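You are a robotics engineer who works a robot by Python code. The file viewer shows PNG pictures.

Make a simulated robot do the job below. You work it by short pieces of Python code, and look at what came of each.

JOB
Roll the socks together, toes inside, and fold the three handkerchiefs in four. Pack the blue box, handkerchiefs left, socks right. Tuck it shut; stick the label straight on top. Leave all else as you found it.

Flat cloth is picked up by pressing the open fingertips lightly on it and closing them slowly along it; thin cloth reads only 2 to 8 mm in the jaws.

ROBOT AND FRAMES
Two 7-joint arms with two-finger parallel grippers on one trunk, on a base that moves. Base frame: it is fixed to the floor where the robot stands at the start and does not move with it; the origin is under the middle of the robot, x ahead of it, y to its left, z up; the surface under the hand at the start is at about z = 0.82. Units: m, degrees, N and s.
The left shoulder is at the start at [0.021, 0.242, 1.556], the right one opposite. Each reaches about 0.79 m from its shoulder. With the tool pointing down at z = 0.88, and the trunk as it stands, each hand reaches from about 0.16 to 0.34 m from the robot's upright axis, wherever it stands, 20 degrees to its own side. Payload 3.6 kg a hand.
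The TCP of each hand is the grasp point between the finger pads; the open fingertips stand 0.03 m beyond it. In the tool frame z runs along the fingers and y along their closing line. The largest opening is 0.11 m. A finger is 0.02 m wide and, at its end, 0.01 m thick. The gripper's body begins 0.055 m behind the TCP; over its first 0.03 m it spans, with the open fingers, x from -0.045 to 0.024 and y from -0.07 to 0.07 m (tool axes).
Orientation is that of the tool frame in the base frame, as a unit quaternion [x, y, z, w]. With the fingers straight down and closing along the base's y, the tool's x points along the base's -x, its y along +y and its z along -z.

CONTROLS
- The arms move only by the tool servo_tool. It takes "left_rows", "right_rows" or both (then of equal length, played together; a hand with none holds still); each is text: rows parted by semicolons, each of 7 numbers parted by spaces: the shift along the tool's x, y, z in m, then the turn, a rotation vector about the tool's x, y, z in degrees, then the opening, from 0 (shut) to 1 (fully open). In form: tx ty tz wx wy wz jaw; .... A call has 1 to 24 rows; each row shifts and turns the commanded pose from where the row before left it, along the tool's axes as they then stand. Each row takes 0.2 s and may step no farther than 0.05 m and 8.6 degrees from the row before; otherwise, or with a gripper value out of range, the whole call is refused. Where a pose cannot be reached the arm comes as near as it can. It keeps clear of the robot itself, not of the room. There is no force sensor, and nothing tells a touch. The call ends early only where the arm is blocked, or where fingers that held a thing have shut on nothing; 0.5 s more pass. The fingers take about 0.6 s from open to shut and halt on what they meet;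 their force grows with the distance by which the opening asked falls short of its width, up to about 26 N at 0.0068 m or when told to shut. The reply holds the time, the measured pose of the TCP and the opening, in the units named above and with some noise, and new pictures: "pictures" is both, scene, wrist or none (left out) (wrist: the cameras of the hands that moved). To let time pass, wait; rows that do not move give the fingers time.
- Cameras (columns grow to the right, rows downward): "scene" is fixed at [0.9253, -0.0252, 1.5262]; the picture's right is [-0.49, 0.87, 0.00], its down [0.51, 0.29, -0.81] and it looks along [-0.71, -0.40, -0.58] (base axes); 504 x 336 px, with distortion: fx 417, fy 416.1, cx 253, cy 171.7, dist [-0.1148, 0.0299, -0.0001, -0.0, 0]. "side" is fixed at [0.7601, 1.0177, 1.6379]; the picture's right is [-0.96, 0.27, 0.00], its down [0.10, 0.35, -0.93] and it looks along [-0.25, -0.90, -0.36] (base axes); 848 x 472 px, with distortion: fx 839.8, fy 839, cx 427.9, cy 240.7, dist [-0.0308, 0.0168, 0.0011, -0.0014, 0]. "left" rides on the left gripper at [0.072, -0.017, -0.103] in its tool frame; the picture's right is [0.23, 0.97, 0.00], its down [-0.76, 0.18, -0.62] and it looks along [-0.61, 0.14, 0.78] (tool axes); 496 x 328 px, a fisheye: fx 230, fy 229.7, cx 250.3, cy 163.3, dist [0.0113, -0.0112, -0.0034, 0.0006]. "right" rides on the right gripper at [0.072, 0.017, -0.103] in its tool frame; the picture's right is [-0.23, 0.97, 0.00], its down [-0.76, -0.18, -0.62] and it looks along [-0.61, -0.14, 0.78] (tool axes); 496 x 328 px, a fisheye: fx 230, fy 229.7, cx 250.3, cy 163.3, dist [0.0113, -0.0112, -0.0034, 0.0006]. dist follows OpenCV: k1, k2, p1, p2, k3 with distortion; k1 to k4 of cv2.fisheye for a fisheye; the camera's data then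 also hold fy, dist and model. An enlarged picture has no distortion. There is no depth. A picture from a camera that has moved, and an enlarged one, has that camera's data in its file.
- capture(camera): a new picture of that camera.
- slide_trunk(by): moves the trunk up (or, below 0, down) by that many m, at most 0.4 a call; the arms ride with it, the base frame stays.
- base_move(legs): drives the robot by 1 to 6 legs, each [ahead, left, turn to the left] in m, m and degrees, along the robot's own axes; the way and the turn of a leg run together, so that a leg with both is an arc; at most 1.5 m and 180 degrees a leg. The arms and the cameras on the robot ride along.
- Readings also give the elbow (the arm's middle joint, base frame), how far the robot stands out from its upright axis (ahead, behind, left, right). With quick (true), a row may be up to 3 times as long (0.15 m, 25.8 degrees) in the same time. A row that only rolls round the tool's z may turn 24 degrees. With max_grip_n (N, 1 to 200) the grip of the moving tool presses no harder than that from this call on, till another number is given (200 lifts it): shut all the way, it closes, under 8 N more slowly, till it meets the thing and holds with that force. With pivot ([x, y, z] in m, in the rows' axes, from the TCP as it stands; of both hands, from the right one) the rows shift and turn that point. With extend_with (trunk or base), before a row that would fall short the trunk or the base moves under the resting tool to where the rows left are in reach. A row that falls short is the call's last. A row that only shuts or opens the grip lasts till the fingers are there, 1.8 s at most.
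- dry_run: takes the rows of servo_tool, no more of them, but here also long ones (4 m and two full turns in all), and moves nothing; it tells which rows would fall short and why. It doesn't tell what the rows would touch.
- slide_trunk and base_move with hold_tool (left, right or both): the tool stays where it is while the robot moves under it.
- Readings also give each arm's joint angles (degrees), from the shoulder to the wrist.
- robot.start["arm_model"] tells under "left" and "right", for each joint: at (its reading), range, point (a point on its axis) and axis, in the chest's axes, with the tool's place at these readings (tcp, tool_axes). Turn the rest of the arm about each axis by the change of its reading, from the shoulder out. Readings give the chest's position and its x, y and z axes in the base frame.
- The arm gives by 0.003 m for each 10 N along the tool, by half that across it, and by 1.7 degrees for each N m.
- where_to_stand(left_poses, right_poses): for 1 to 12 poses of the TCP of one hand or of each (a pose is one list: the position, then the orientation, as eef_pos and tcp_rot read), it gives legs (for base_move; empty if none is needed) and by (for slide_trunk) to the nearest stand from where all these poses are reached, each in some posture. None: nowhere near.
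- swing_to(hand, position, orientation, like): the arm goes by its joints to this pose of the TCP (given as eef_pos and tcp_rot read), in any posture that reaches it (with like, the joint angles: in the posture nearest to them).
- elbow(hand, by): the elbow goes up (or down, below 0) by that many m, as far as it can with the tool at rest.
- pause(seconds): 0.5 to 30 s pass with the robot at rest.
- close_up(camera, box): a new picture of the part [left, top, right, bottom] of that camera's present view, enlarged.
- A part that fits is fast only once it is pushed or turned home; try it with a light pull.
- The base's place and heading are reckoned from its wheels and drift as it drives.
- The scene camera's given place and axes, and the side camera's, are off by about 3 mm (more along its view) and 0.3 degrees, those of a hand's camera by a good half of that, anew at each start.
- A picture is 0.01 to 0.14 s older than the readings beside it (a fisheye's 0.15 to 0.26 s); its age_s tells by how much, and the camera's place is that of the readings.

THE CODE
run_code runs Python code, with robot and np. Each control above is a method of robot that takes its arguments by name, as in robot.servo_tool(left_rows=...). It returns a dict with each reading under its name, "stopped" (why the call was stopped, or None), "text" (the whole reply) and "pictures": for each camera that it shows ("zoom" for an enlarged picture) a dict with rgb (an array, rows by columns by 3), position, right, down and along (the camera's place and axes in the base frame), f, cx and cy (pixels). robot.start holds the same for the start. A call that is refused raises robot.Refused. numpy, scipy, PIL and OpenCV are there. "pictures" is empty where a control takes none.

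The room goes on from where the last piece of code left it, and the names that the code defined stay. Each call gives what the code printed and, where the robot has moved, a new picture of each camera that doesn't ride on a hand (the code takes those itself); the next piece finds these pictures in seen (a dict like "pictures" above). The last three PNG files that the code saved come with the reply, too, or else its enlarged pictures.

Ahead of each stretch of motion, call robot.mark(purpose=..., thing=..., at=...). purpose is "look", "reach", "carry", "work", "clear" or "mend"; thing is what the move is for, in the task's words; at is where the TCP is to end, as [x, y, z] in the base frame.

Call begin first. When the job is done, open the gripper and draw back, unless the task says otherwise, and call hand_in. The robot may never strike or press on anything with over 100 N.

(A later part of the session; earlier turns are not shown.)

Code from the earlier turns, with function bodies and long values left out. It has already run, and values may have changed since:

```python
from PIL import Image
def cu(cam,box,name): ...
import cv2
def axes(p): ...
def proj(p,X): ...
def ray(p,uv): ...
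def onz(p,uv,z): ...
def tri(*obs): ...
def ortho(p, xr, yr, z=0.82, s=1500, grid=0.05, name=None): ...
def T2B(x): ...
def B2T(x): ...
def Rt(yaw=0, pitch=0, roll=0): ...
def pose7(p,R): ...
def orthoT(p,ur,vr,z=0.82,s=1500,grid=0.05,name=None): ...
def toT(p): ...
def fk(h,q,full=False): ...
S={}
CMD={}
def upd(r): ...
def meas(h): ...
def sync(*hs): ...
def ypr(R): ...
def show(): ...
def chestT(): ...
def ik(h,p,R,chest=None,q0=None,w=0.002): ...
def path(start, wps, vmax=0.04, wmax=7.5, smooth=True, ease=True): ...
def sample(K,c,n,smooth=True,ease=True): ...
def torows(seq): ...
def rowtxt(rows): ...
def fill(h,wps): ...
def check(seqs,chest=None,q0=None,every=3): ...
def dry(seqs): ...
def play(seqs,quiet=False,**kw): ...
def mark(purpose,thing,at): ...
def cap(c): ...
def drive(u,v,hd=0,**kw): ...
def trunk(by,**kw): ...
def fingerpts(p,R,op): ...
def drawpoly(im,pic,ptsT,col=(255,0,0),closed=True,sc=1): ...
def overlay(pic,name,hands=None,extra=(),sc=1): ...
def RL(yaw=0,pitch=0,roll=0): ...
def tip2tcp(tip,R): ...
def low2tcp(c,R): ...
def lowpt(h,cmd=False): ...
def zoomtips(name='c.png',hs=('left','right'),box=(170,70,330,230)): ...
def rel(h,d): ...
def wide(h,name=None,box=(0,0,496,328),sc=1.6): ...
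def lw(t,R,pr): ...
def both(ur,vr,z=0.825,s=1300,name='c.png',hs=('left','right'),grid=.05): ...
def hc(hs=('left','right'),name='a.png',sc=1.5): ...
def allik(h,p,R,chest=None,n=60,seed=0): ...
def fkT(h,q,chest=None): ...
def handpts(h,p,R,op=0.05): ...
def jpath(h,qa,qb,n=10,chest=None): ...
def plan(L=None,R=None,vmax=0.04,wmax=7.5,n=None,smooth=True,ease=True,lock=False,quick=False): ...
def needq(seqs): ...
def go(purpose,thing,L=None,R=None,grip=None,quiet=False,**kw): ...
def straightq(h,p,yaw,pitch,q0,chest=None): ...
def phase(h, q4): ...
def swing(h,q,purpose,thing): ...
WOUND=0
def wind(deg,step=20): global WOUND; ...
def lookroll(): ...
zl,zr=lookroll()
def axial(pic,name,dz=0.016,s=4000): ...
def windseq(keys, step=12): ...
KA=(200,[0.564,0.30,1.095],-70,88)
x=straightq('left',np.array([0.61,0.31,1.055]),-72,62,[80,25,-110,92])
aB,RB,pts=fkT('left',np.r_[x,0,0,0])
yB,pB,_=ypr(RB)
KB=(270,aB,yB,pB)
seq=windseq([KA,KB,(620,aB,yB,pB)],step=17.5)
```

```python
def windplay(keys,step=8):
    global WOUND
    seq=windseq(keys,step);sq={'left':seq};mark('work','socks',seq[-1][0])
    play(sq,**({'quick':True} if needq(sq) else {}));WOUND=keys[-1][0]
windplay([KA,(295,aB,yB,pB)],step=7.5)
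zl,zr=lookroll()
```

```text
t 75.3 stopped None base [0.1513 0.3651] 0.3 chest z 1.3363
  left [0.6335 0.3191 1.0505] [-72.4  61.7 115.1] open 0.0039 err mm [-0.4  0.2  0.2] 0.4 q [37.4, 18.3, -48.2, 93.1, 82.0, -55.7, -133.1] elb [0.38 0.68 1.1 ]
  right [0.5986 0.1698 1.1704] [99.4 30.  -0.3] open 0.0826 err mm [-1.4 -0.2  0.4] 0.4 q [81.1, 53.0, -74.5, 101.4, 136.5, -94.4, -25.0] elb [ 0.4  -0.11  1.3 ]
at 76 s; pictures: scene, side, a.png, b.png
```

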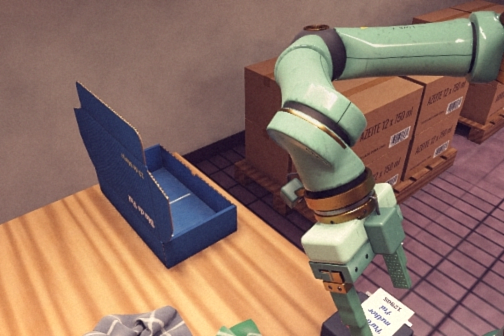

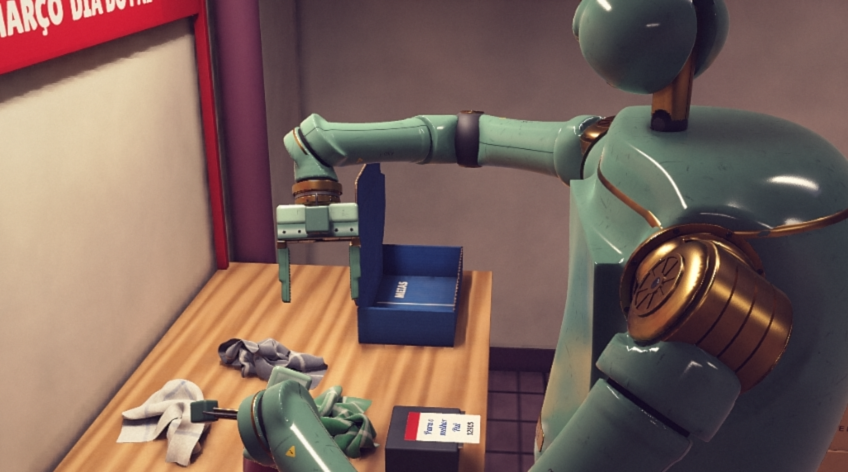

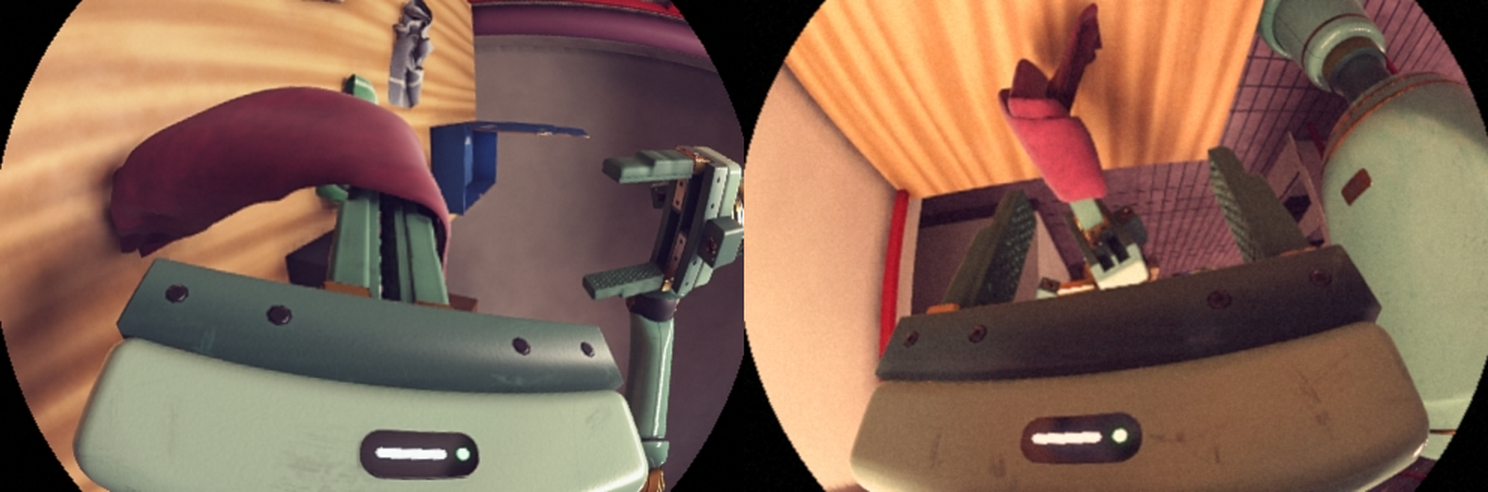

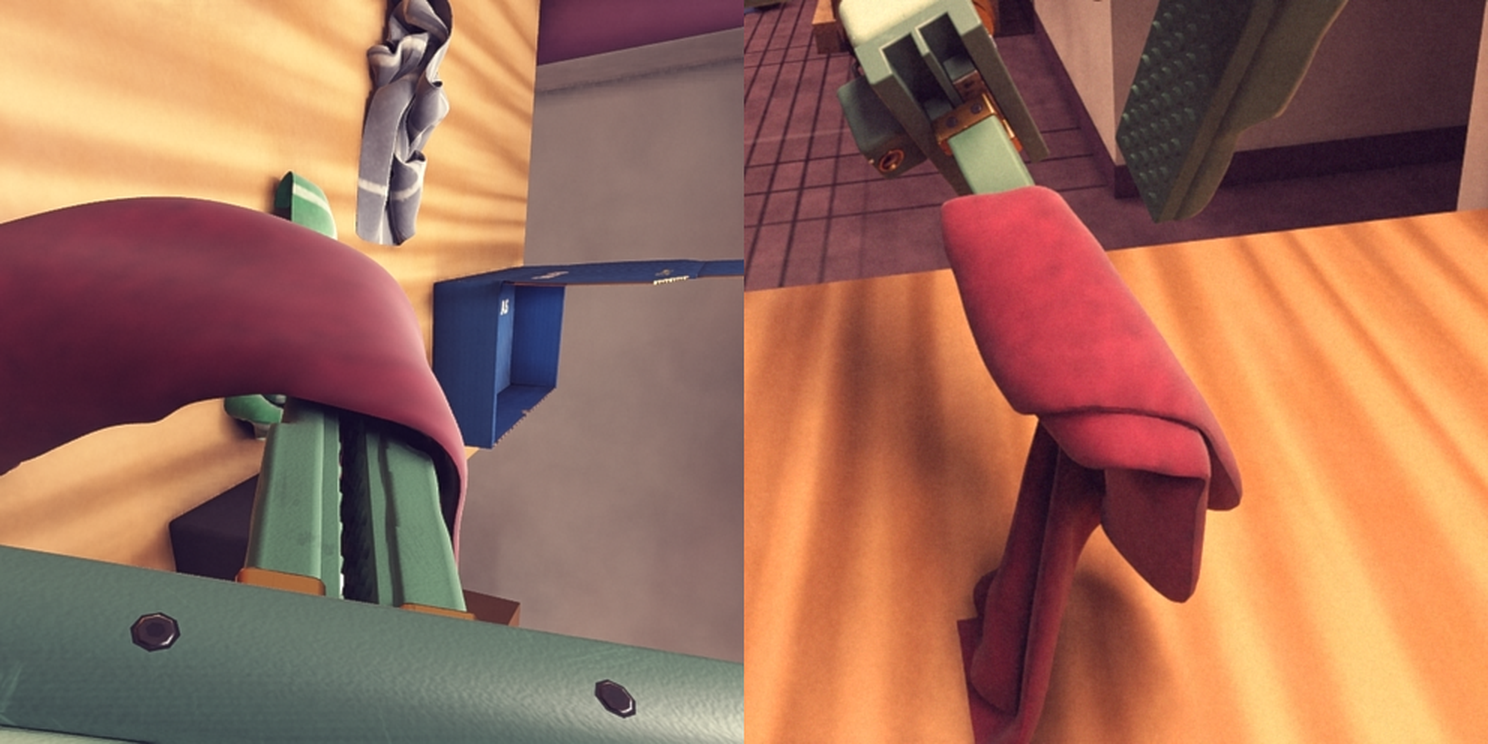

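```python
def sideplane(pic,name,off=0.016,s=2400):
    p,R_=meas('left');a=R_[:,2];b=np.cross([0,0,1.],a);b/=np.linalg.norm(b);c=np.cross(a,b)
    aa=np.arange(-0.15,0.12,1/s);cc=np.arange(-0.25,0.05,1/s)
    X=p+0.03*a+off*b+aa[None,:,None]*a+cc[::-1,None,None]*c
    uv=proj(pic,T2B(X)).astype(np.float32);im=cv2.remap(pic['rgb'],uv[...,0],uv[...,1],cv2.INTER_CUBIC)
    for t in np.arange(-0.14,0.12,0.02):
        x=int((t+0.15)*s);cv2.line(im,(x,0),(x,im.shape[0]),(0,255,255),1);cv2.putText(im,f'{t:.2f}',(x+2,12),0,.4,(0,255,255),1)
    for t in np.arange(-0.2,0.05,0.05):
        y=int((0.05-t)*s);cv2.line(im,(0,y),(im.shape[1],y),(0,255,255),1);cv2.putText(im,f'{t:.2f}',(2,y-2),0,.4,(0,255,255),1)
    Image.fromarray(im).save(name)
sideplane(cap('left'),'a.png')
```

```text
at 76 s; pictures: a.png
```

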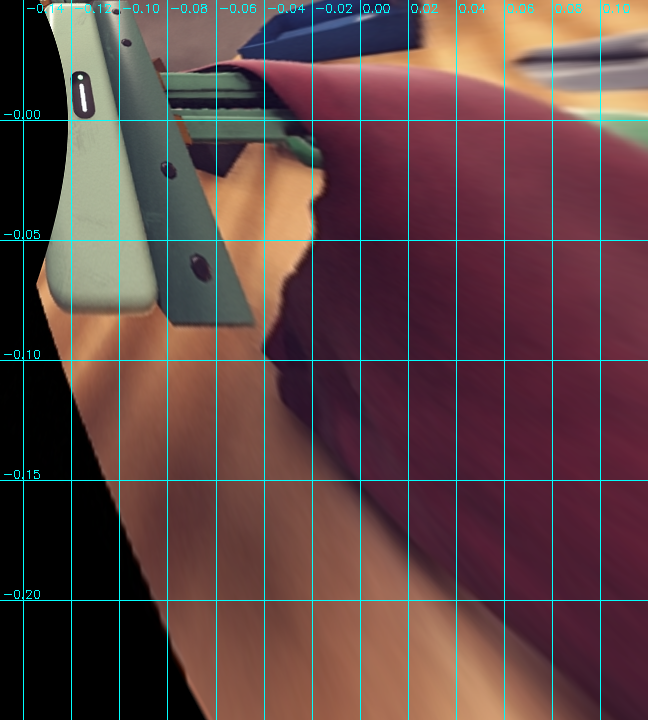

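```python
x=straightq('left',np.array([0.615,0.31,1.08]),-71,71,[80,25,-110,92]);aC,RC,pts=fkT('left',np.r_[x,0,0,0]);yC,pC,_=ypr(RC)
print(x,aC,yC,pC,phase('left',x)%360,pts[3])
keys=[(295,aB,yB,pB),(315,aC,yC,pC),(405,aC,yC,pC)]
seq=windseq(keys,7.0);d=robot.dry_run(left_rows=rowtxt(torows(seq)))['text'];print(d)
if 'every row' in d:
    windplay(keys,7.0);zl,zr=lookroll()
```

```text
[  74.198    29.8562 -102.2727   96.0246] [0.629  0.3168 1.075 ] -71.1 71.0 251.0 [0.4577 0.7327 1.2393]
every row is in reach
t 80.0 stopped None base [0.1513 0.3651] 0.3 chest z 1.3359
  left [0.6287 0.3173 1.0753] [ -71.2   70.8 -134.8] open 0.0036 err mm [-0.3  0.4  0.3] 0.3 q [74.9, 30.0, -102.8, 96.4, 19.5, -0.2, -173.4] elb [0.46 0.73 1.24]
  right [0.5988 0.1695 1.1703] [99.4 30.  -0.3] open 0.0826 err mm [-1.2 -0.5  0.3] 0.4 q [81.2, 53.0, -74.5, 101.4, 136.6, -94.5, -24.9] elb [ 0.4  -0.11  1.3 ]
at 82 s; pictures: scene, side, a.png, b.png
```

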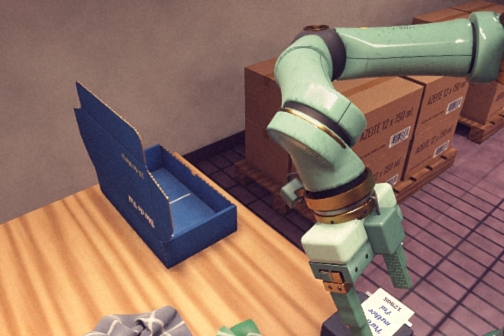

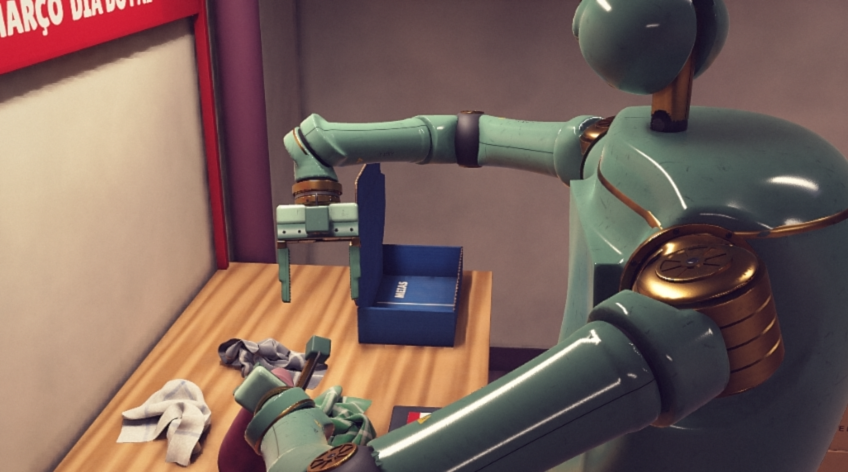

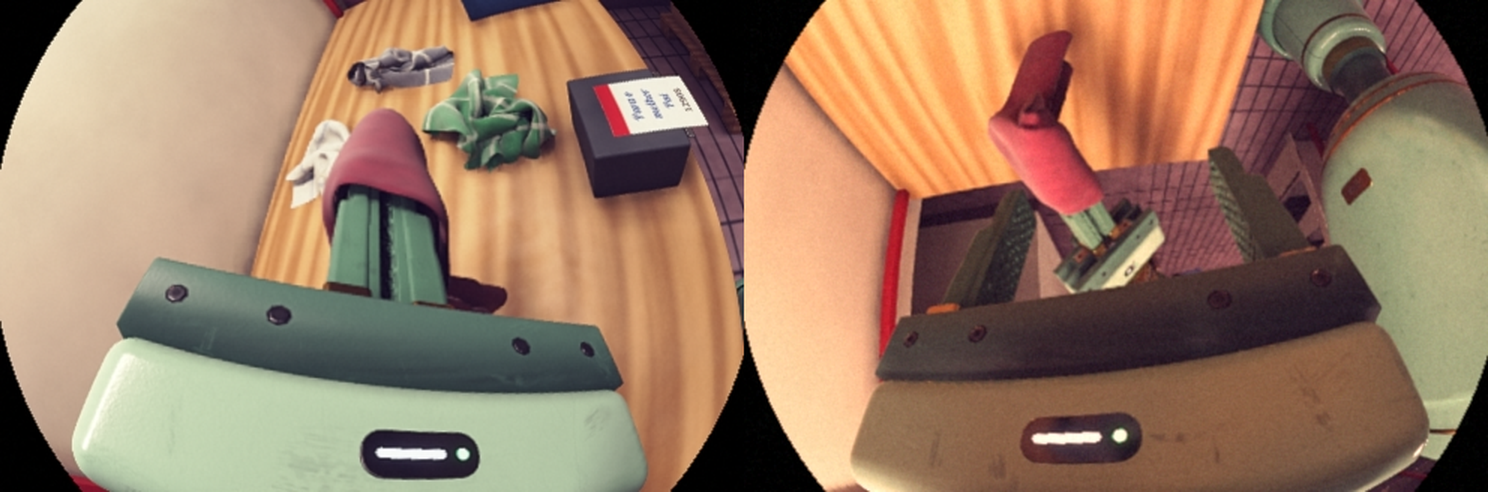

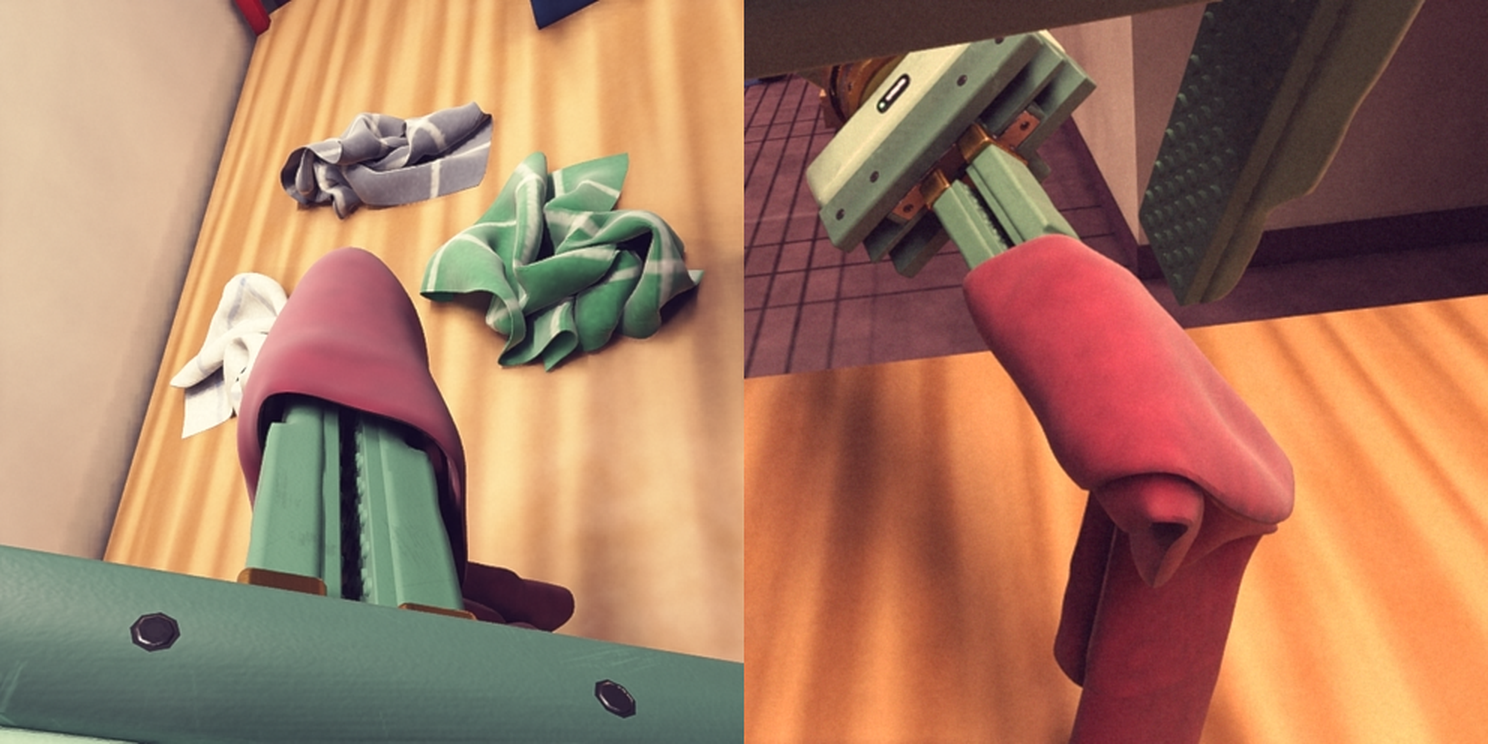

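```python
keys=[(405,aC,yC,pC),(570,aC,yC,pC)]
seq=windseq(keys,14.0);d=robot.dry_run(left_rows=rowtxt(torows(seq)))['text'];print(d)
if 'every row' in d:
    windplay(keys,14.0);zl,zr=lookroll()
```

```text
every row is in reach
t 84.6 stopped None base [0.1513 0.3651] 0.3 chest z 1.3361
  left [0.6285 0.3174 1.0749] [-70.8  71.1  30.3] open 0.0031 err mm [-0.4  0.6 -0.1] 0.3 q [73.9, 30.2, -101.7, 96.5, -146.6, 0.6, -173.4] elb [0.46 0.73 1.24]
  right [0.5987 0.1698 1.1704] [99.4 30.  -0.3] open 0.0826 err mm [-1.3 -0.2  0.4] 0.4 q [81.2, 53.0, -74.5, 101.4, 136.6, -94.4, -24.9] elb [ 0.4  -0.11  1.3 ]
at 86 s; pictures: scene, side, a.png, b.png
```

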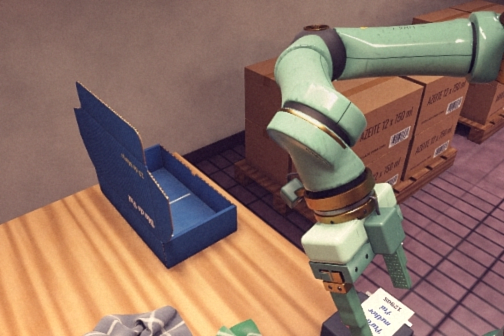

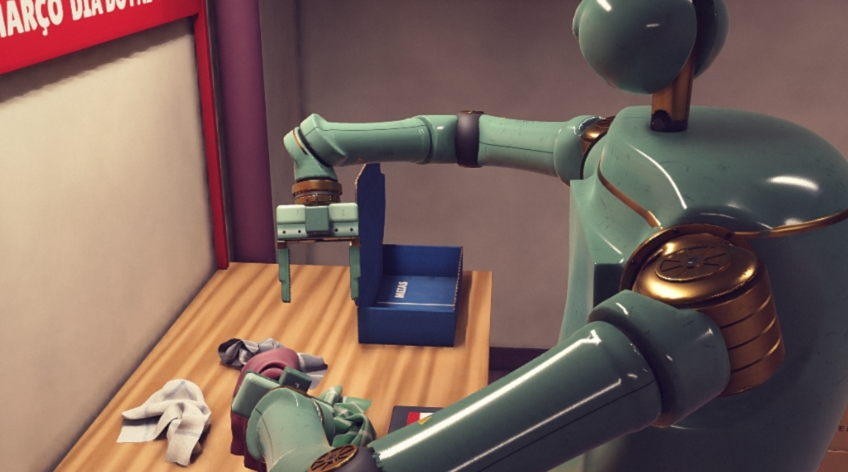

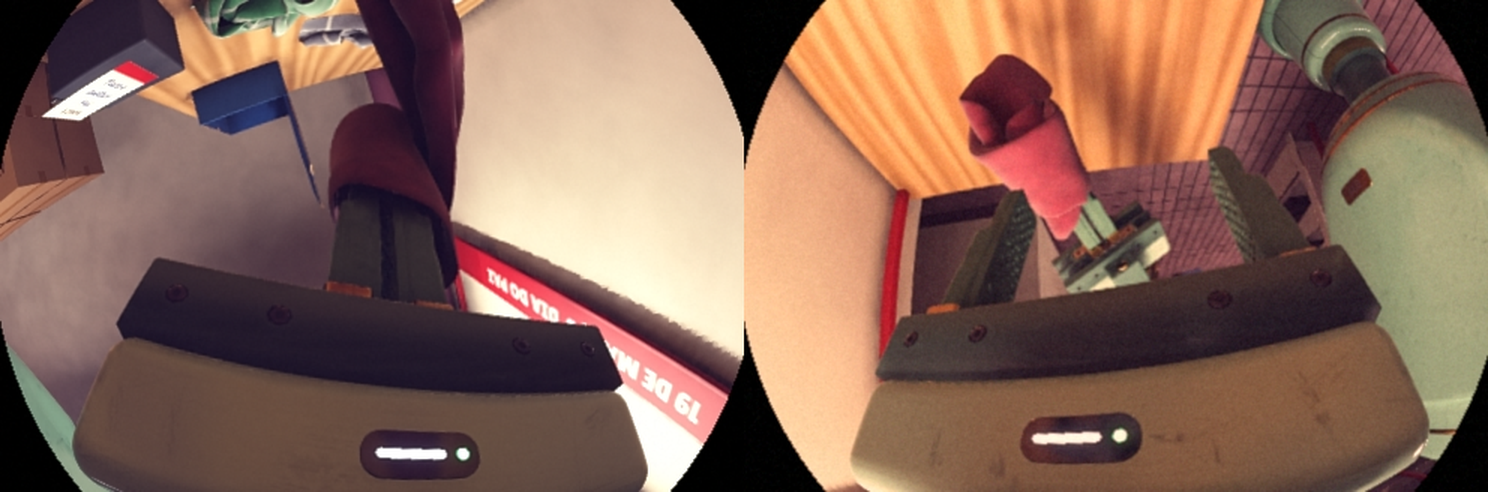

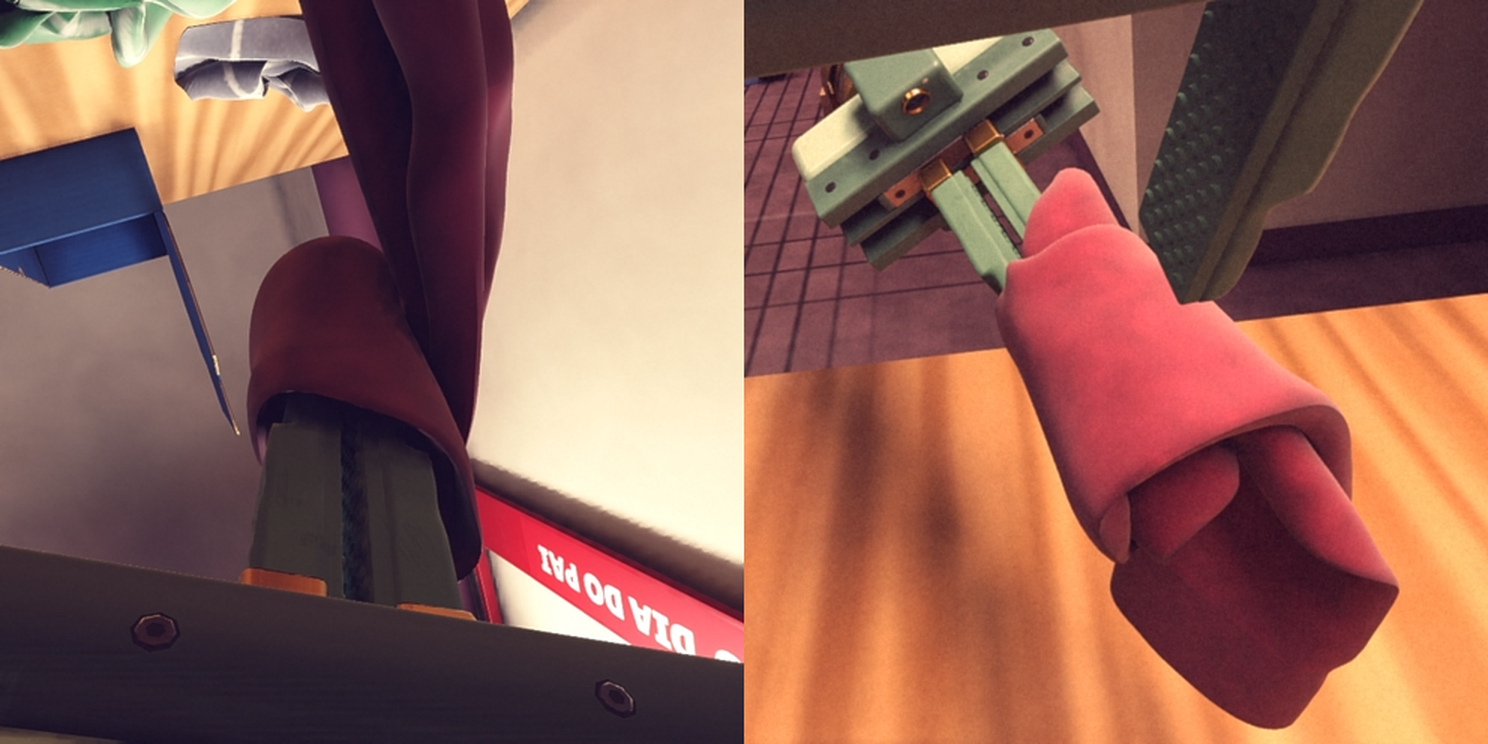

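```python
qL=np.array(S['left_joint angles'])
for yaw,pit,z in [(-85,68,1.10),(-85,70,1.13),(-90,70,1.12),(-80,70,1.10)]:
    x=straightq('left',np.array([0.52,0.23,z]),yaw,pit,qL);a,R_,pts=fkT('left',np.r_[x,qL[4:]])
    print(np.round(x),a,ypr(R_),'elb',np.round(pts[3],2))
    y_,p_,_=ypr(R_);tip=a+0.03*R_[:,2]
    pr_=tip+0.012*R_[:,2]
    q=np.array(S['right_joint angles'])
    for ro in (0,-60,-120,-180):
        q,e,el=ik('right',pr_,Rt(y_+180,180-p_,ro),None,q);print('    ',ro,np.round(q),round(e,4),np.round(el,2))
```

```text
[  84.   18. -111.  100.] [0.5551 0.2389 1.0924] [-84.9  67.7  36.7] elb [0.49 0.68 1.28]
     0 [  16.    4.   12.   76.  162. -133.  -35.] 0.0077 [0.29 0.09 1.04]
     -60 [  16.    4.   12.   76.  162. -133.  -95.] 0.0077 [0.29 0.09 1.04]
     -120 [  16.    4.   12.   76.  162. -133. -155.] 0.0077 [0.29 0.09 1.04]
     -180 [  20.  -14.   35.   86.  162. -162. -170.] 0.0573 [0.3  0.18 1.05]
[  87.   20. -110.  102.] [0.5564 0.24   1.124 ] [-84.9  69.7  39. ] elb [0.49 0.68 1.29]
     0 [  17.    6.   11.   82.  162. -130.  -31.] 0.0006 [0.29 0.08 1.04]
     -60 [  17.    6.   11.   82.  162. -130.  -91.] 0.0006 [0.29 0.08 1.04]
     -120 [  17.    6.   11.   82.  162. -130. -151.] 0.0006 [0.29 0.08 1.04]
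     -180 [  21.  -14.   34.   90.  162. -162. -170.] 0.0431 [0.31 0.18 1.05]
[  86.   19. -111.  105.] [0.5205 0.2302 1.119 ] [-89.6  69.6  37. ] elb [0.49 0.68 1.29]
     0 [   5.   16.    3.   92.  162. -110.  -48.] 0.0001 [0.23 0.03 1.04]
     -60 [   7.    3.   16.   92.  161. -128.  -91.] 0.0001 [0.24 0.09 1.03]
     -120 [   9.   -1.   20.   92.  162. -135. -144.] 0.0002 [0.25 0.11 1.03]
     -180 [  14.  -16.   36.  100.  162. -160. -170.] 0.0465 [0.27 0.19 1.04]
[  78.   20. -107.   96.] [0.5835 0.2481 1.081 ] [-80.1  69.7  33.3] elb [0.48 0.68 1.25]
     0 [  25.    4.   11.   62.  162. -142.  -32.] 0.0117 [0.34 0.09 1.06]
     -60 [  25.    4.   11.   62.  162. -142.  -92.] 0.0117 [0.34 0.09 1.06]
     -120 [  25.    4.   11.   62.  162. -142. -152.] 0.0117 [0.34 0.09 1.06]
     -180 [  25.  -10.   32.   76.  162. -162. -170.] 0.0648 [0.33 0.16 1.06]
at 86 s; pictures: none, as the robot has not moved
```

```python
res=[]
for v in (0.28,0.34,0.40):
  for u in (0.47,0.52):
    for z in (1.05,1.15,1.25):
      for yaw in (-80,-95):
        pit=72
        q=qL.copy();p0,R0=CMD['left'];ok=True
        for t in np.linspace(0,1,7)[1:]:
            q,e,el=ik('left',p0+(np.array([u,v,z])-p0)*t,RL(yC+(yaw-yC)*t,pC+(pit-pC)*t,570),None,q)
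        eL=e;R_=RL(yaw,pit);tip=np.array([u,v,z])+0.03*R_[:,2]
        qr,er,elr=ik('right',tip+0.012*R_[:,2],Rt(yaw+180,180-pit,0),None,[40,40,-50,110,110,-70,0])
        print(u,v,z,yaw,'L',np.round(q),round(eL,3),'R',np.round(qr),round(er,3),np.round(elr,2))
```

```text
0.47 0.28 1.05 -80 L [  64.   31. -102.  114. -162.    9. -170.] 0.023 R [   3.   11.   -3.   85.  161. -123.  -50.] 0.0 [0.22 0.06 1.03]
0.47 0.28 1.05 -95 L [  75.   27. -113.  108. -155.   -8. -170.] 0.0 R [ -6.  21. -10.  96. 156. -91. -75.] 0.0 [0.17 0.01 1.04]
0.47 0.28 1.15 -80 L [  73.   33.  -96.  128. -162.   25. -170.] 0.006 R [   4.   21.   -8.  105.  160. -100.  -48.] 0.0 [0.23 0.01 1.04]
0.47 0.28 1.15 -95 L [  90.   29. -113.  120. -146.   -2. -167.] 0.0 R [ -6.  29. -10. 115. 153. -74. -69.] 0.0 [ 0.18 -0.03  1.06]
0.47 0.28 1.25 -80 L [  88.   33.  -91.  134. -152.   32. -167.] 0.0 R [ 11.  29.  -9. 118. 158. -83. -43.] 0.0 [ 0.26 -0.03  1.07]
0.47 0.28 1.25 -95 L [ 109.   29. -113.  125. -136.   -4. -159.] 0.0 R [  0.  36.  -8. 129. 149. -59. -57.] 0.0 [ 0.21 -0.06  1.08]
0.52 0.28 1.05 -80 L [  65.   29. -101.  107. -162.    5. -170.] 0.005 R [  13.    7.    0.   74.  161. -130.  -45.] 0.0 [0.28 0.08 1.04]
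0.52 0.28 1.05 -95 L [  81.   23. -118.   98. -148.  -19. -165.] 0.0 R [  3.  18. -10.  87. 156. -94. -72.] 0.0 [0.22 0.03 1.04]
0.52 0.28 1.15 -80 L [  78.   32.  -99.  119. -155.   16. -170.] 0.0 R [  13.   17.   -7.   94.  160. -107.  -44.] 0.0 [0.27 0.03 1.05]
0.52 0.28 1.15 -95 L [  96.   25. -119.  109. -143.  -15. -160.] 0.0 R [  3.  27. -12. 106. 154. -77. -65.] 0.0 [ 0.22 -0.02  1.05]
0.52 0.28 1.25 -80 L [  96.   32.  -99.  124. -142.   18. -166.] 0.0 R [ 19.  24. -10. 107. 159. -90. -39.] 0.0 [ 0.3  -0.    1.07]
0.52 0.28 1.25 -95 L [ 114.   26. -120.  114. -136.  -17. -150.] 0.0 R [ 10.  33. -11. 120. 149. -63. -54.] 0.0 [ 0.25 -0.05  1.08]
0.47 0.34 1.05 -80 L [  65.   42. -104.  119. -162.    3. -170.] 0.018 R [   6.   17.  -21.   86.  157. -101.  -67.] 0.0 [0.24 0.04 1.04]
0.47 0.34 1.05 -95 L [  78.   36. -119.  113. -154.  -15. -170.] 0.0 R [ -4.  20. -20.  97. 151. -79. -82.] 0.0 [0.18 0.02 1.04]
0.47 0.34 1.15 -80 L [  74.   45.  -99.  133. -162.   18. -170.] 0.0 R [  9.  24. -23. 106. 154. -83. -61.] 0.0 [0.25 0.   1.05]
0.47 0.34 1.15 -95 L [  96.   39. -120.  124. -147.  -11. -165.] 0.0 R [ -2.  26. -20. 116. 144. -64. -72.] 0.0 [ 0.19 -0.01  1.05]
0.47 0.34 1.25 -80 L [  94.   46.  -98.  139. -145.   21. -167.] 0.0 R [ 16.  28. -22. 119. 150. -70. -49.] 0.0 [ 0.28 -0.02  1.07]
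0.47 0.34 1.25 -95 L [ 117.   39. -123.  130. -138.  -14. -154.] 0.0 R [  6.  31. -19. 131. 135. -51. -55.] 0.0 [ 0.23 -0.03  1.06]
0.52 0.34 1.05 -80 L [  66.   40. -103.  112. -162.   -0. -170.] 0.0 R [  15.   12.  -18.   75.  157. -108.  -63.] 0.0 [0.28 0.06 1.04]
0.52 0.34 1.05 -95 L [  84.   31. -123.  102. -148.  -25. -165.] 0.0 R [  5.  16. -19.  88. 151. -83. -79.] 0.0 [0.23 0.04 1.03]
0.52 0.34 1.15 -80 L [  82.   42. -105.  124. -151.    7. -170.] 0.0 R [ 16.  19. -21.  95. 156. -90. -57.] 0.0 [0.29 0.03 1.05]
0.52 0.34 1.15 -95 L [ 101.   34. -125.  114. -145.  -22. -158.] 0.0 R [  6.  23. -21. 107. 146. -67. -69.] 0.0 [0.24 0.01 1.05]
0.52 0.34 1.25 -80 L [ 104.   43. -109.  129. -138.    7. -165.] 0.0 R [ 23.  24. -22. 108. 152. -76. -47.] 0.0 [0.32 0.   1.07]
0.52 0.34 1.25 -95 L [ 119.   34. -127.  119. -139.  -25. -146.] 0.0 R [ 14.  27. -20. 121. 138. -55. -53.] 0.0 [ 0.27 -0.02  1.06]
0.47 0.4 1.05 -80 L [  66.   52. -107.  122. -162.   -5. -170.] 0.011 R [ 10.  13. -29.  85. 152. -90. -74.] 0.0 [0.25 0.06 1.03]
0.47 0.4 1.05 -95 L [  84.   44. -127.  115. -152.  -24. -170.] 0.0 R [ -1.  14. -27.  96. 144. -72. -86.] 0.0 [0.2  0.05 1.03]
0.47 0.4 1.15 -80 L [  83.   57. -109.  136. -156.    5. -170.] 0.0 R [ 12.  19. -30. 104. 147. -75. -64.] 0.0 [0.26 0.03 1.04]
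0.47 0.4 1.15 -95 L [ 104.   47. -131.  127. -148.  -21. -161.] 0.0 R [  1.  20. -28. 115. 134. -57. -72.] 0.0 [0.21 0.03 1.04]
0.47 0.4 1.25 -80 L [ 112.   57. -118.  142. -137.    4. -167.] 0.0 R [ 20.  22. -30. 118. 140. -63. -50.] 0.0 [0.3  0.02 1.06]
0.47 0.4 1.25 -95 L [ 126.   47. -135.  132. -144.  -25. -146.] 0.0 R [ 11.  23. -29. 129. 120. -45. -50.] 0.0 [0.26 0.01 1.05]
0.52 0.4 1.05 -80 L [  71.   49. -109.  114. -157.   -9. -170.] 0.0 R [ 17.   9. -26.  73. 153. -97. -71.] 0.0 [0.29 0.08 1.04]
0.52 0.4 1.05 -95 L [  88.   39. -128.  104. -149.  -33. -163.] 0.0 R [  7.  11. -25.  87. 146. -76. -83.] 0.0 [0.24 0.07 1.03]
0.52 0.4 1.15 -80 L [  92.   52. -116.  126. -148.   -4. -168.] 0.0 R [ 19.  15. -29.  94. 150. -81. -62.] 0.0 [0.3  0.05 1.05]
0.52 0.4 1.15 -95 L [ 106.   42. -132.  116. -147.  -30. -154.] 0.0 R [  9.  17. -27. 106. 137. -61. -70.] 0.0 [0.25 0.04 1.04]
0.52 0.4 1.25 -80 L [ 119.   51. -126.  131. -137.   -7. -158.] 0.0 R [ 26.  18. -29. 107. 144. -69. -50.] 0.0 [0.33 0.03 1.07]
0.52 0.4 1.25 -95 L [ 124.   43. -135.  121. -144.  -33. -140.] 0.0 R [ 17.  20. -28. 119. 125. -50. -51.] 0.0 [0.29 0.02 1.05]
at 86 s; pictures: none, as the robot has not moved
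```

```python
SC=cap('scene');SD=cap('side')
for p in ([0.52,0.28,1.11],[0.50,0.26,1.15],[0.50,0.26,1.05],[0.50,0.30,1.15],[0.50,0.2,1.15]): print(p,proj(SC,T2B(p)))
pT=np.array([0.51,0.30,1.15]);yT,piT=-97,70
RLT=RL(yT,piT,570);aT=RLT[:,2];tipT=pT+0.03*aT;bT=np.cross([0,0,1.],aT);bT/=np.linalg.norm(bT)
def RW(ang): return Rt(yT+180,180-piT,ang-180)   # ang: place of the sweeping finger, 0 = far side, 90 = below, 270 = on top
P1=tipT+0.095*aT+0.045*bT
Lw=[(pT,RLT)]
Rw=[([0.60,0.13,1.15],Rt(95,60,-35),0.9),(P1,RW(90),0.9)]
sq=plan(L=Lw,R=Rw,lock=False);qs=check(sq,every=3);dry(sq)
for i in range(0,len(sq['left']),2):
    A=handpts('left',*sq['left'][i][:2],0.01);B=handpts('right',*sq['right'][i][:2],0.1)
    ro=sq['left'][i][0]+0.09*sq['left'][i][1][:,2]
    print(i,round(np.linalg.norm(A[:,None]-B[None],axis=-1).min(),3),round(np.linalg.norm(B-ro,axis=1).min(),3),end=' | ')
q=qs['right']
for ang in range(90,400,60):
    q,e,el=ik('right',tipT+0.012*aT,RW(ang),None,q);print(ang,np.round(q),round(e,4))
```

```text
[0.52, 0.28, 1.11] [489.8941 347.9715]
[0.5, 0.26, 1.15] [493.83   305.2565]
[0.5, 0.26, 1.05] [465.2553 354.0005]
[0.5, 0.3, 1.15] [528.8819 327.8097]
[0.5, 0.2, 1.15] [446.059  274.5602]
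left 0 [0.629 0.317 1.075] [  74.   30. -102.   96. -149.    0. -170.] 0.0001 [0.46 0.73 1.24]
left 3 [0.61  0.314 1.087] [  79.   30. -106.   99. -148.   -2. -168.] 0.0 [0.46 0.74 1.26]
left 6 [0.588 0.311 1.101] [  84.   30. -111.  103. -146.   -6. -166.] 0.0 [0.47 0.74 1.28]
left 9 [0.566 0.308 1.115] [  89.   30. -115.  106. -146.   -9. -164.] 0.0 [0.47 0.73 1.3 ]
left 12 [0.543 0.305 1.129] [  94.   29. -119.  109. -145.  -12. -161.] 0.0 [0.48 0.73 1.33]
left 15 [0.521 0.302 1.143] [  98.   28. -121.  111. -145.  -15. -158.] 0.0 [0.48 0.73 1.35]
left 17 [0.51 0.3  1.15] [ 100.   27. -122.  112. -145.  -17. -157.] 0.0001 [0.48 0.72 1.36]
left worst 0.0002
right 0 [0.6  0.17 1.17] [ 81.  53. -75. 101. 137. -95. -25.] 0.0001 [ 0.4  -0.11  1.3 ]
right 3 [0.6   0.146 1.162] [ 70.  59. -66. 100. 141. -87. -52.] 0.0001 [ 0.36 -0.13  1.28]
right 6 [0.6   0.13  1.152] [ 56.  59. -54.  93. 152. -87. -81.] 0.0 [ 0.34 -0.14  1.24]
right 9 [0.595 0.132 1.14 ] [  38.   59.  -39.   95.  155.  -77. -108.] 0.0002 [ 0.31 -0.14  1.2 ]
right 12 [0.579 0.141 1.128] [  18.   50.  -20.   96.  157.  -76. -130.] 0.0002 [ 0.27 -0.11  1.14]
right 15 [0.554 0.162 1.114] [   7.   32.   -5.   95.  159.  -88. -144.] 0.0 [ 0.24 -0.04  1.07]
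right 17 [0.54  0.178 1.107] [   5.   20.    1.   93.  159.  -98. -147.] 0.0 [0.23 0.01 1.04]
right worst 0.0002
DRY: every row is in reach
0 0.109 0.106 | 2 0.114 0.106 | 4 0.121 0.11 | 6 0.124 0.112 | 8 0.127 0.089 | 10 0.124 0.067 | 12 0.114 0.054 | 14 0.101 0.053 | 16 0.089 0.065 | 90 [  -1.   12.   -3.  109.  144.  -86. -146.] 0.0
150 [  1.  24. -13. 109. 151. -73. -99.] 0.0
210 [  3.  30. -19. 109. 156. -66. -47.] 0.0002
270 [  4.  33. -22. 109. 159. -64.  10.] 0.0
330 [  4.  34. -23. 109. 160. -63.  68.] 0.0
390 [  5.  35. -24. 109. 161. -63. 127.] 0.0001
at 86 s; pictures: scene, side
```

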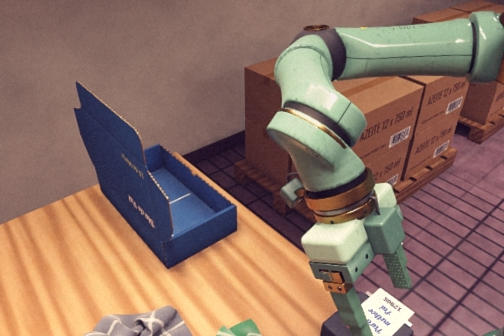

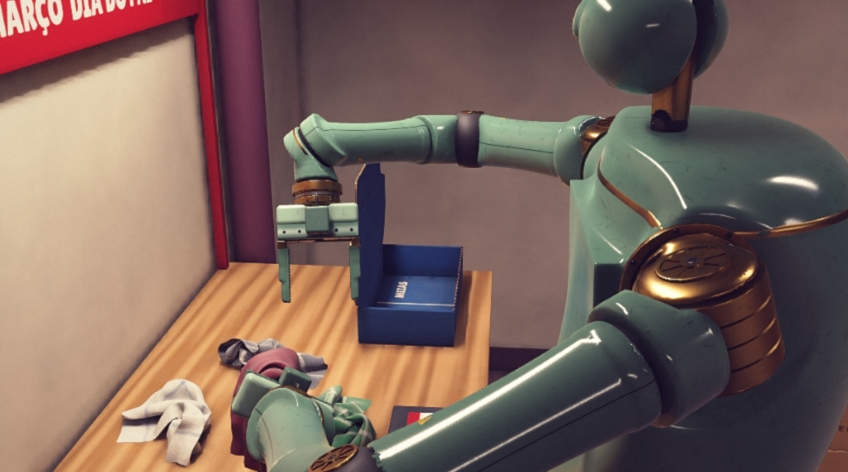

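```python
pT=np.array([0.51,0.29,1.16]);yT,piT=-97,70
RLT=RL(yT,piT,590);aT=RLT[:,2];tipT=pT+0.03*aT;bT=np.cross([0,0,1.],aT);bT/=np.linalg.norm(bT);cT=np.cross(aT,bT)
P1=tipT+0.10*aT+0.045*bT
go('work','socks',L=[(pT,RLT)],R=[([0.60,0.115,1.155],Rt(95,60,-35),0.9),(P1,RW(90),0.9)]);WOUND=590
Pp=hc()
wl=wide('left');wr=wide('right',box=(100,0,400,260))
Image.fromarray(np.hstack([wl['rgb'][::-1,::-1],np.rot90(wr['rgb'],-1)])).resize((1488,744),Image.LANCZOS).save('b.png')
zs=cu('scene',[384,220,504,336],'c.png')
```

```text
t 89.5 stopped None base [0.1513 0.3651] 0.3 chest z 1.3351
  left [0.5096 0.2901 1.1593] [-97.   70.   50.1] open 0.0031 err mm [-0.4  0.1 -0.7] 0.1 q [99.9, 26.8, -119.7, 112.4, -151.2, -15.1, -170.4] elb [0.48 0.72 1.36]
  right [0.5388 0.1634 1.1161] [ 82.9 109.8 -90.3] open 0.0974 err mm [-1.   0.2  0.6] 0.4 q [4.2, 24.8, -0.4, 94.3, 163.0, -95.2, -149.8] elb [ 0.23 -0.01  1.05]
at 90 s; pictures: scene, side, a.png, b.png, c.png
```

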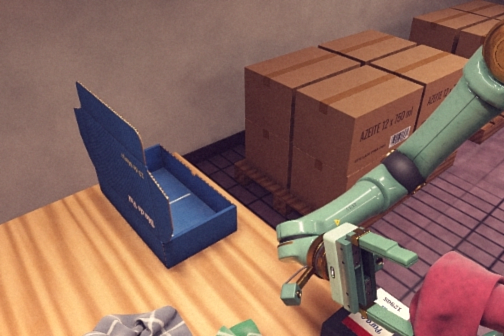

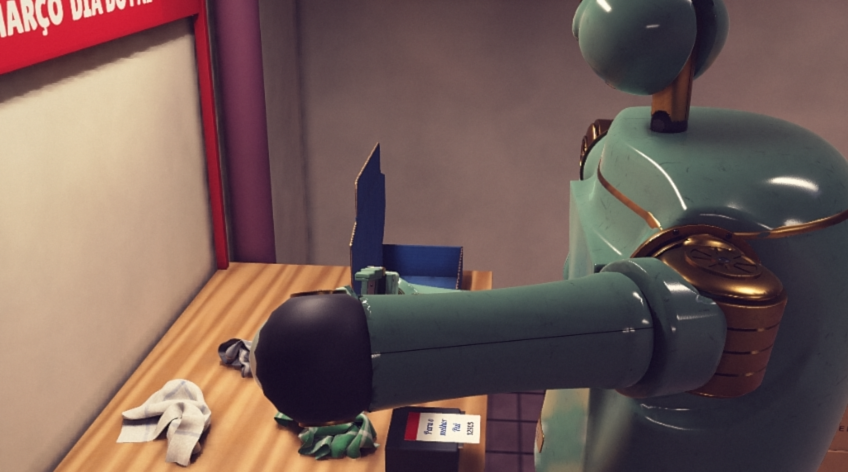

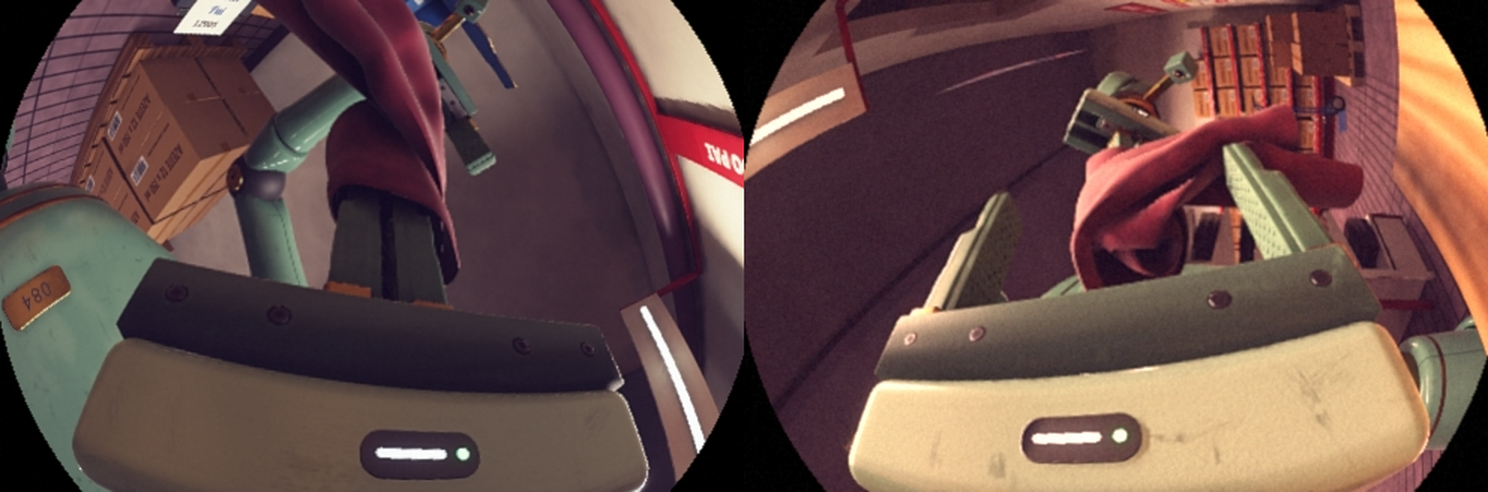

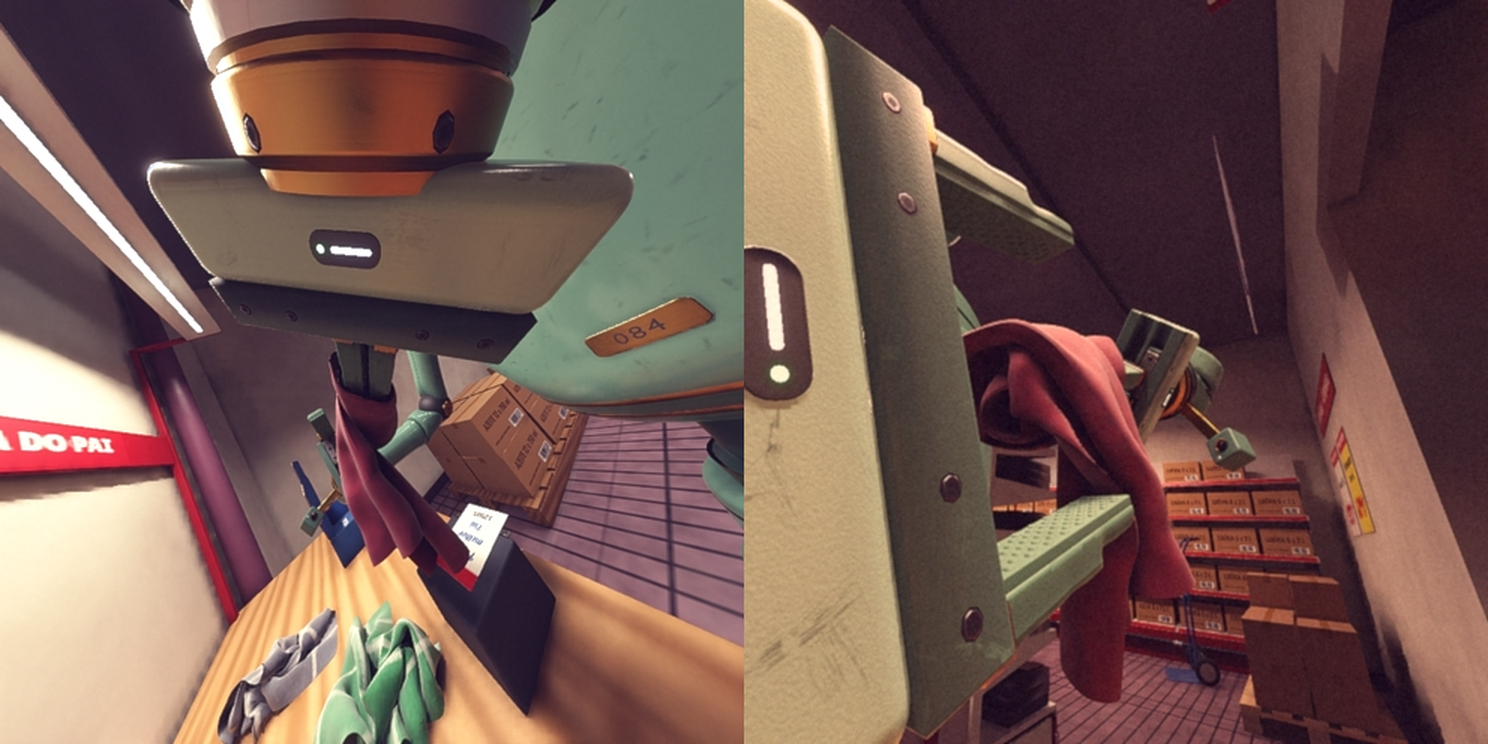

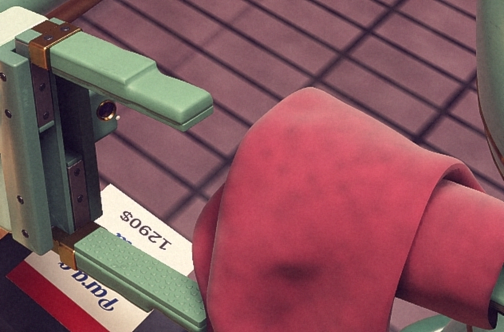

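```python
def Lpx(x,y): return (495-x/1.5,495-y/1.5)
def Rpx(x,y):  # undo rot90(-1)
    X=(x-744)/1.5;Y=y/1.5;return (Y,495-X)
AX=np.array([aT,bT,cT])
def ax(X): return AX@(B2T(X)-tipT)
for n,l,r in [('outer cuff 1',(378,562),(1192,592)),('outer cuff 2',(398,550),(1140,597)),('inner cuff1',(428,572),(1115,700)),('inner cuff2',(468,560),(1068,680))]:
    X,e=tri((wl,Lpx(*l)),(wr,Rpx(*r)));print(n,ax(X),e)
def onplane(pic,uv,p0,n):
    d=B2T(ray(pic,uv)[0]);o=B2T(pic['position']);return o+d*((np.array(p0)-o)@n)/(d@n)
for n,uv in [('rim top',(312,88)),('rim',(245,135)),('rim side',(215,200)),('inner rim',(197,240)),('outer edge in',(455,160)),('outer edge in low',(395,300))]:
    print(n,[AX@(onplane(zs,uv,tipT+o*bT,bT)-tipT) for o in (-0.01,0.025)])
for n,uv in [('rim top',(1010,322)),('rim low',(1010,448)),('rim far',(1080,400)),('core',(1000,400))]:
    print(n,[AX@(onplane(wr,Rpx(*uv),tipT+o*aT,aT)-tipT) for o in (0.04,0.06)])
print(AX@(meas('right')[0]+0.03*meas('right')[1][:,2]-tipT))
```

```text
outer cuff 1 [ 0.0499  0.0608 -0.0877] [0.0015, 0.0015]
outer cuff 2 [ 0.0533  0.0432 -0.0914] [0.0007, 0.0007]
inner cuff1 [ 0.0726  0.0335 -0.1186] [0.0007, 0.0007]
inner cuff2 [ 0.0589  0.0045 -0.128 ] [0.0007, 0.0007]
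rim top [array([ 0.0564, -0.01  ,  0.0488]), array([0.0324, 0.025 , 0.0749])]
rim [array([ 0.0911, -0.01  ,  0.0098]), array([0.064 , 0.025 , 0.0395])]
rim side [array([ 0.1106, -0.01  , -0.0363]), array([ 0.0816,  0.025 , -0.0023])]
inner rim [array([ 0.1235, -0.01  , -0.0674]), array([ 0.0933,  0.025 , -0.0306])]
outer edge in [array([-0.0024, -0.01  ,  0.0402]), array([-0.0209,  0.025 ,  0.067 ])]
outer edge in low [array([ 0.0215, -0.01  , -0.0416]), array([ 0.0008,  0.025 , -0.0071])]
rim top [array([ 0.04  , -0.0062,  0.0405]), array([0.06  , 0.0087, 0.0336])]
rim low [array([ 0.04  , -0.0218, -0.0272]), array([ 0.06  , -0.005 , -0.0258])]
rim far [array([ 0.04  ,  0.0267, -0.0092]), array([ 0.06  ,  0.0376, -0.01  ])]
core [array([ 0.04  , -0.023 , -0.0001]), array([ 0.06 , -0.006, -0.002])]
[0.0698 0.0441 0.0004]
at 90 s; pictures: none, as the robot has not moved
```

```python
def axp(a,b,c): return tipT+a*aT+b*bT+c*cT
Rw=[(axp(0.075,0.066,0.0),Rt(yT+180-6,180-piT-3,-92),0.92),(axp(0.042,0.060,0.002),Rt(yT+180-6,180-piT-3,-92),0.92),(axp(0.042,0.008,0.003),RW(100),0.84),(axp(0.042,0.004,0.003),RW(190),0.70)]
sq=plan(R=Rw,vmax=0.018);qs=check(sq,every=4);dry(sq)
```

```text
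right 0 [0.54  0.163 1.116] [   4.   23.    2.   94.  162.  -98. -147.] 0.0002 [ 0.23 -0.    1.05]
right 4 [0.562 0.213 1.137] [   6.   16.    1.  102.  144.  -85. -148.] 0.0 [0.23 0.03 1.04]
right 8 [0.509 0.221 1.138] [  -1.   19.   -1.  107.  152.  -87. -132.] 0.0 [0.2  0.02 1.04]
right 12 [0.507 0.221 1.138] [  -1.   24.   -5.  108.  154.  -81. -108.] 0.0 [ 0.2  -0.    1.05]
right 16 [0.506 0.221 1.138] [ -1.  27.  -8. 108. 157. -78. -82.] 0.0 [ 0.2  -0.02  1.05]
right 20 [0.506 0.221 1.138] [ -0.  29. -10. 108. 158. -76. -59.] 0.0 [ 0.2  -0.03  1.06]
right worst 0.0002
DRY: every row is in reach
at 90 s; pictures: scene, side
```

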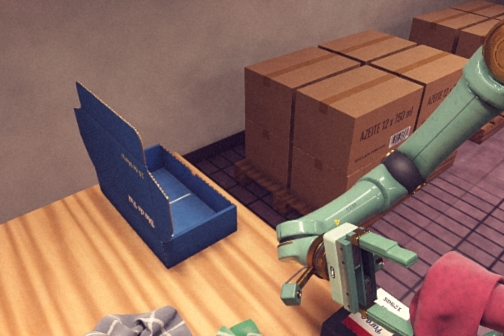

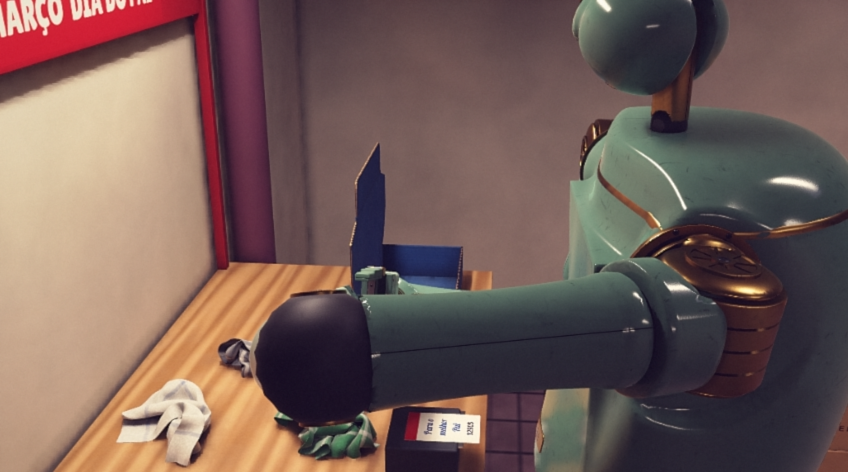

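```python
Rw[0]=(axp(0.092,0.070,0.0),Rt(yT+180-6,180-piT-3,-92),0.92);Rw[1]=(axp(0.042,0.066,0.002),Rw[1][1],0.92)
go('work','socks',R=Rw,vmax=0.02)
def look3():
    Pp=hc()
    wl=wide('left',box=(130,0,400,240));wr=wide('right',box=(130,20,370,260))
    Image.fromarray(np.hstack([wl['rgb'][::-1,::-1],wr['rgb']])).resize((1488,744),Image.LANCZOS).save('b.png')
    zs=cu('scene',[384,220,504,336],'c.png');return wl,wr,zs
wl,wr,zs=look3()
```

```text
t 94.2 stopped None base [0.1513 0.3651] 0.3 chest z 1.3363
  left [0.51   0.29   1.1597] [-96.9  69.8  50.3] open 0.0031 err mm [-0.   0.  -0.3] 0.3 q [99.9, 26.7, -119.8, 112.4, -151.3, -14.8, -170.5] elb [0.48 0.72 1.36]
  right [0.5045 0.221  1.1384] [ 83.  110.    9.8] open 0.0777 err mm [-1.1 -0.3  0.2] 0.2 q [-0.8, 28.0, -8.8, 108.2, 157.1, -77.2, -57.9] elb [ 0.2  -0.02  1.06]
at 98 s; pictures: scene, side, a.png, b.png, c.png
```

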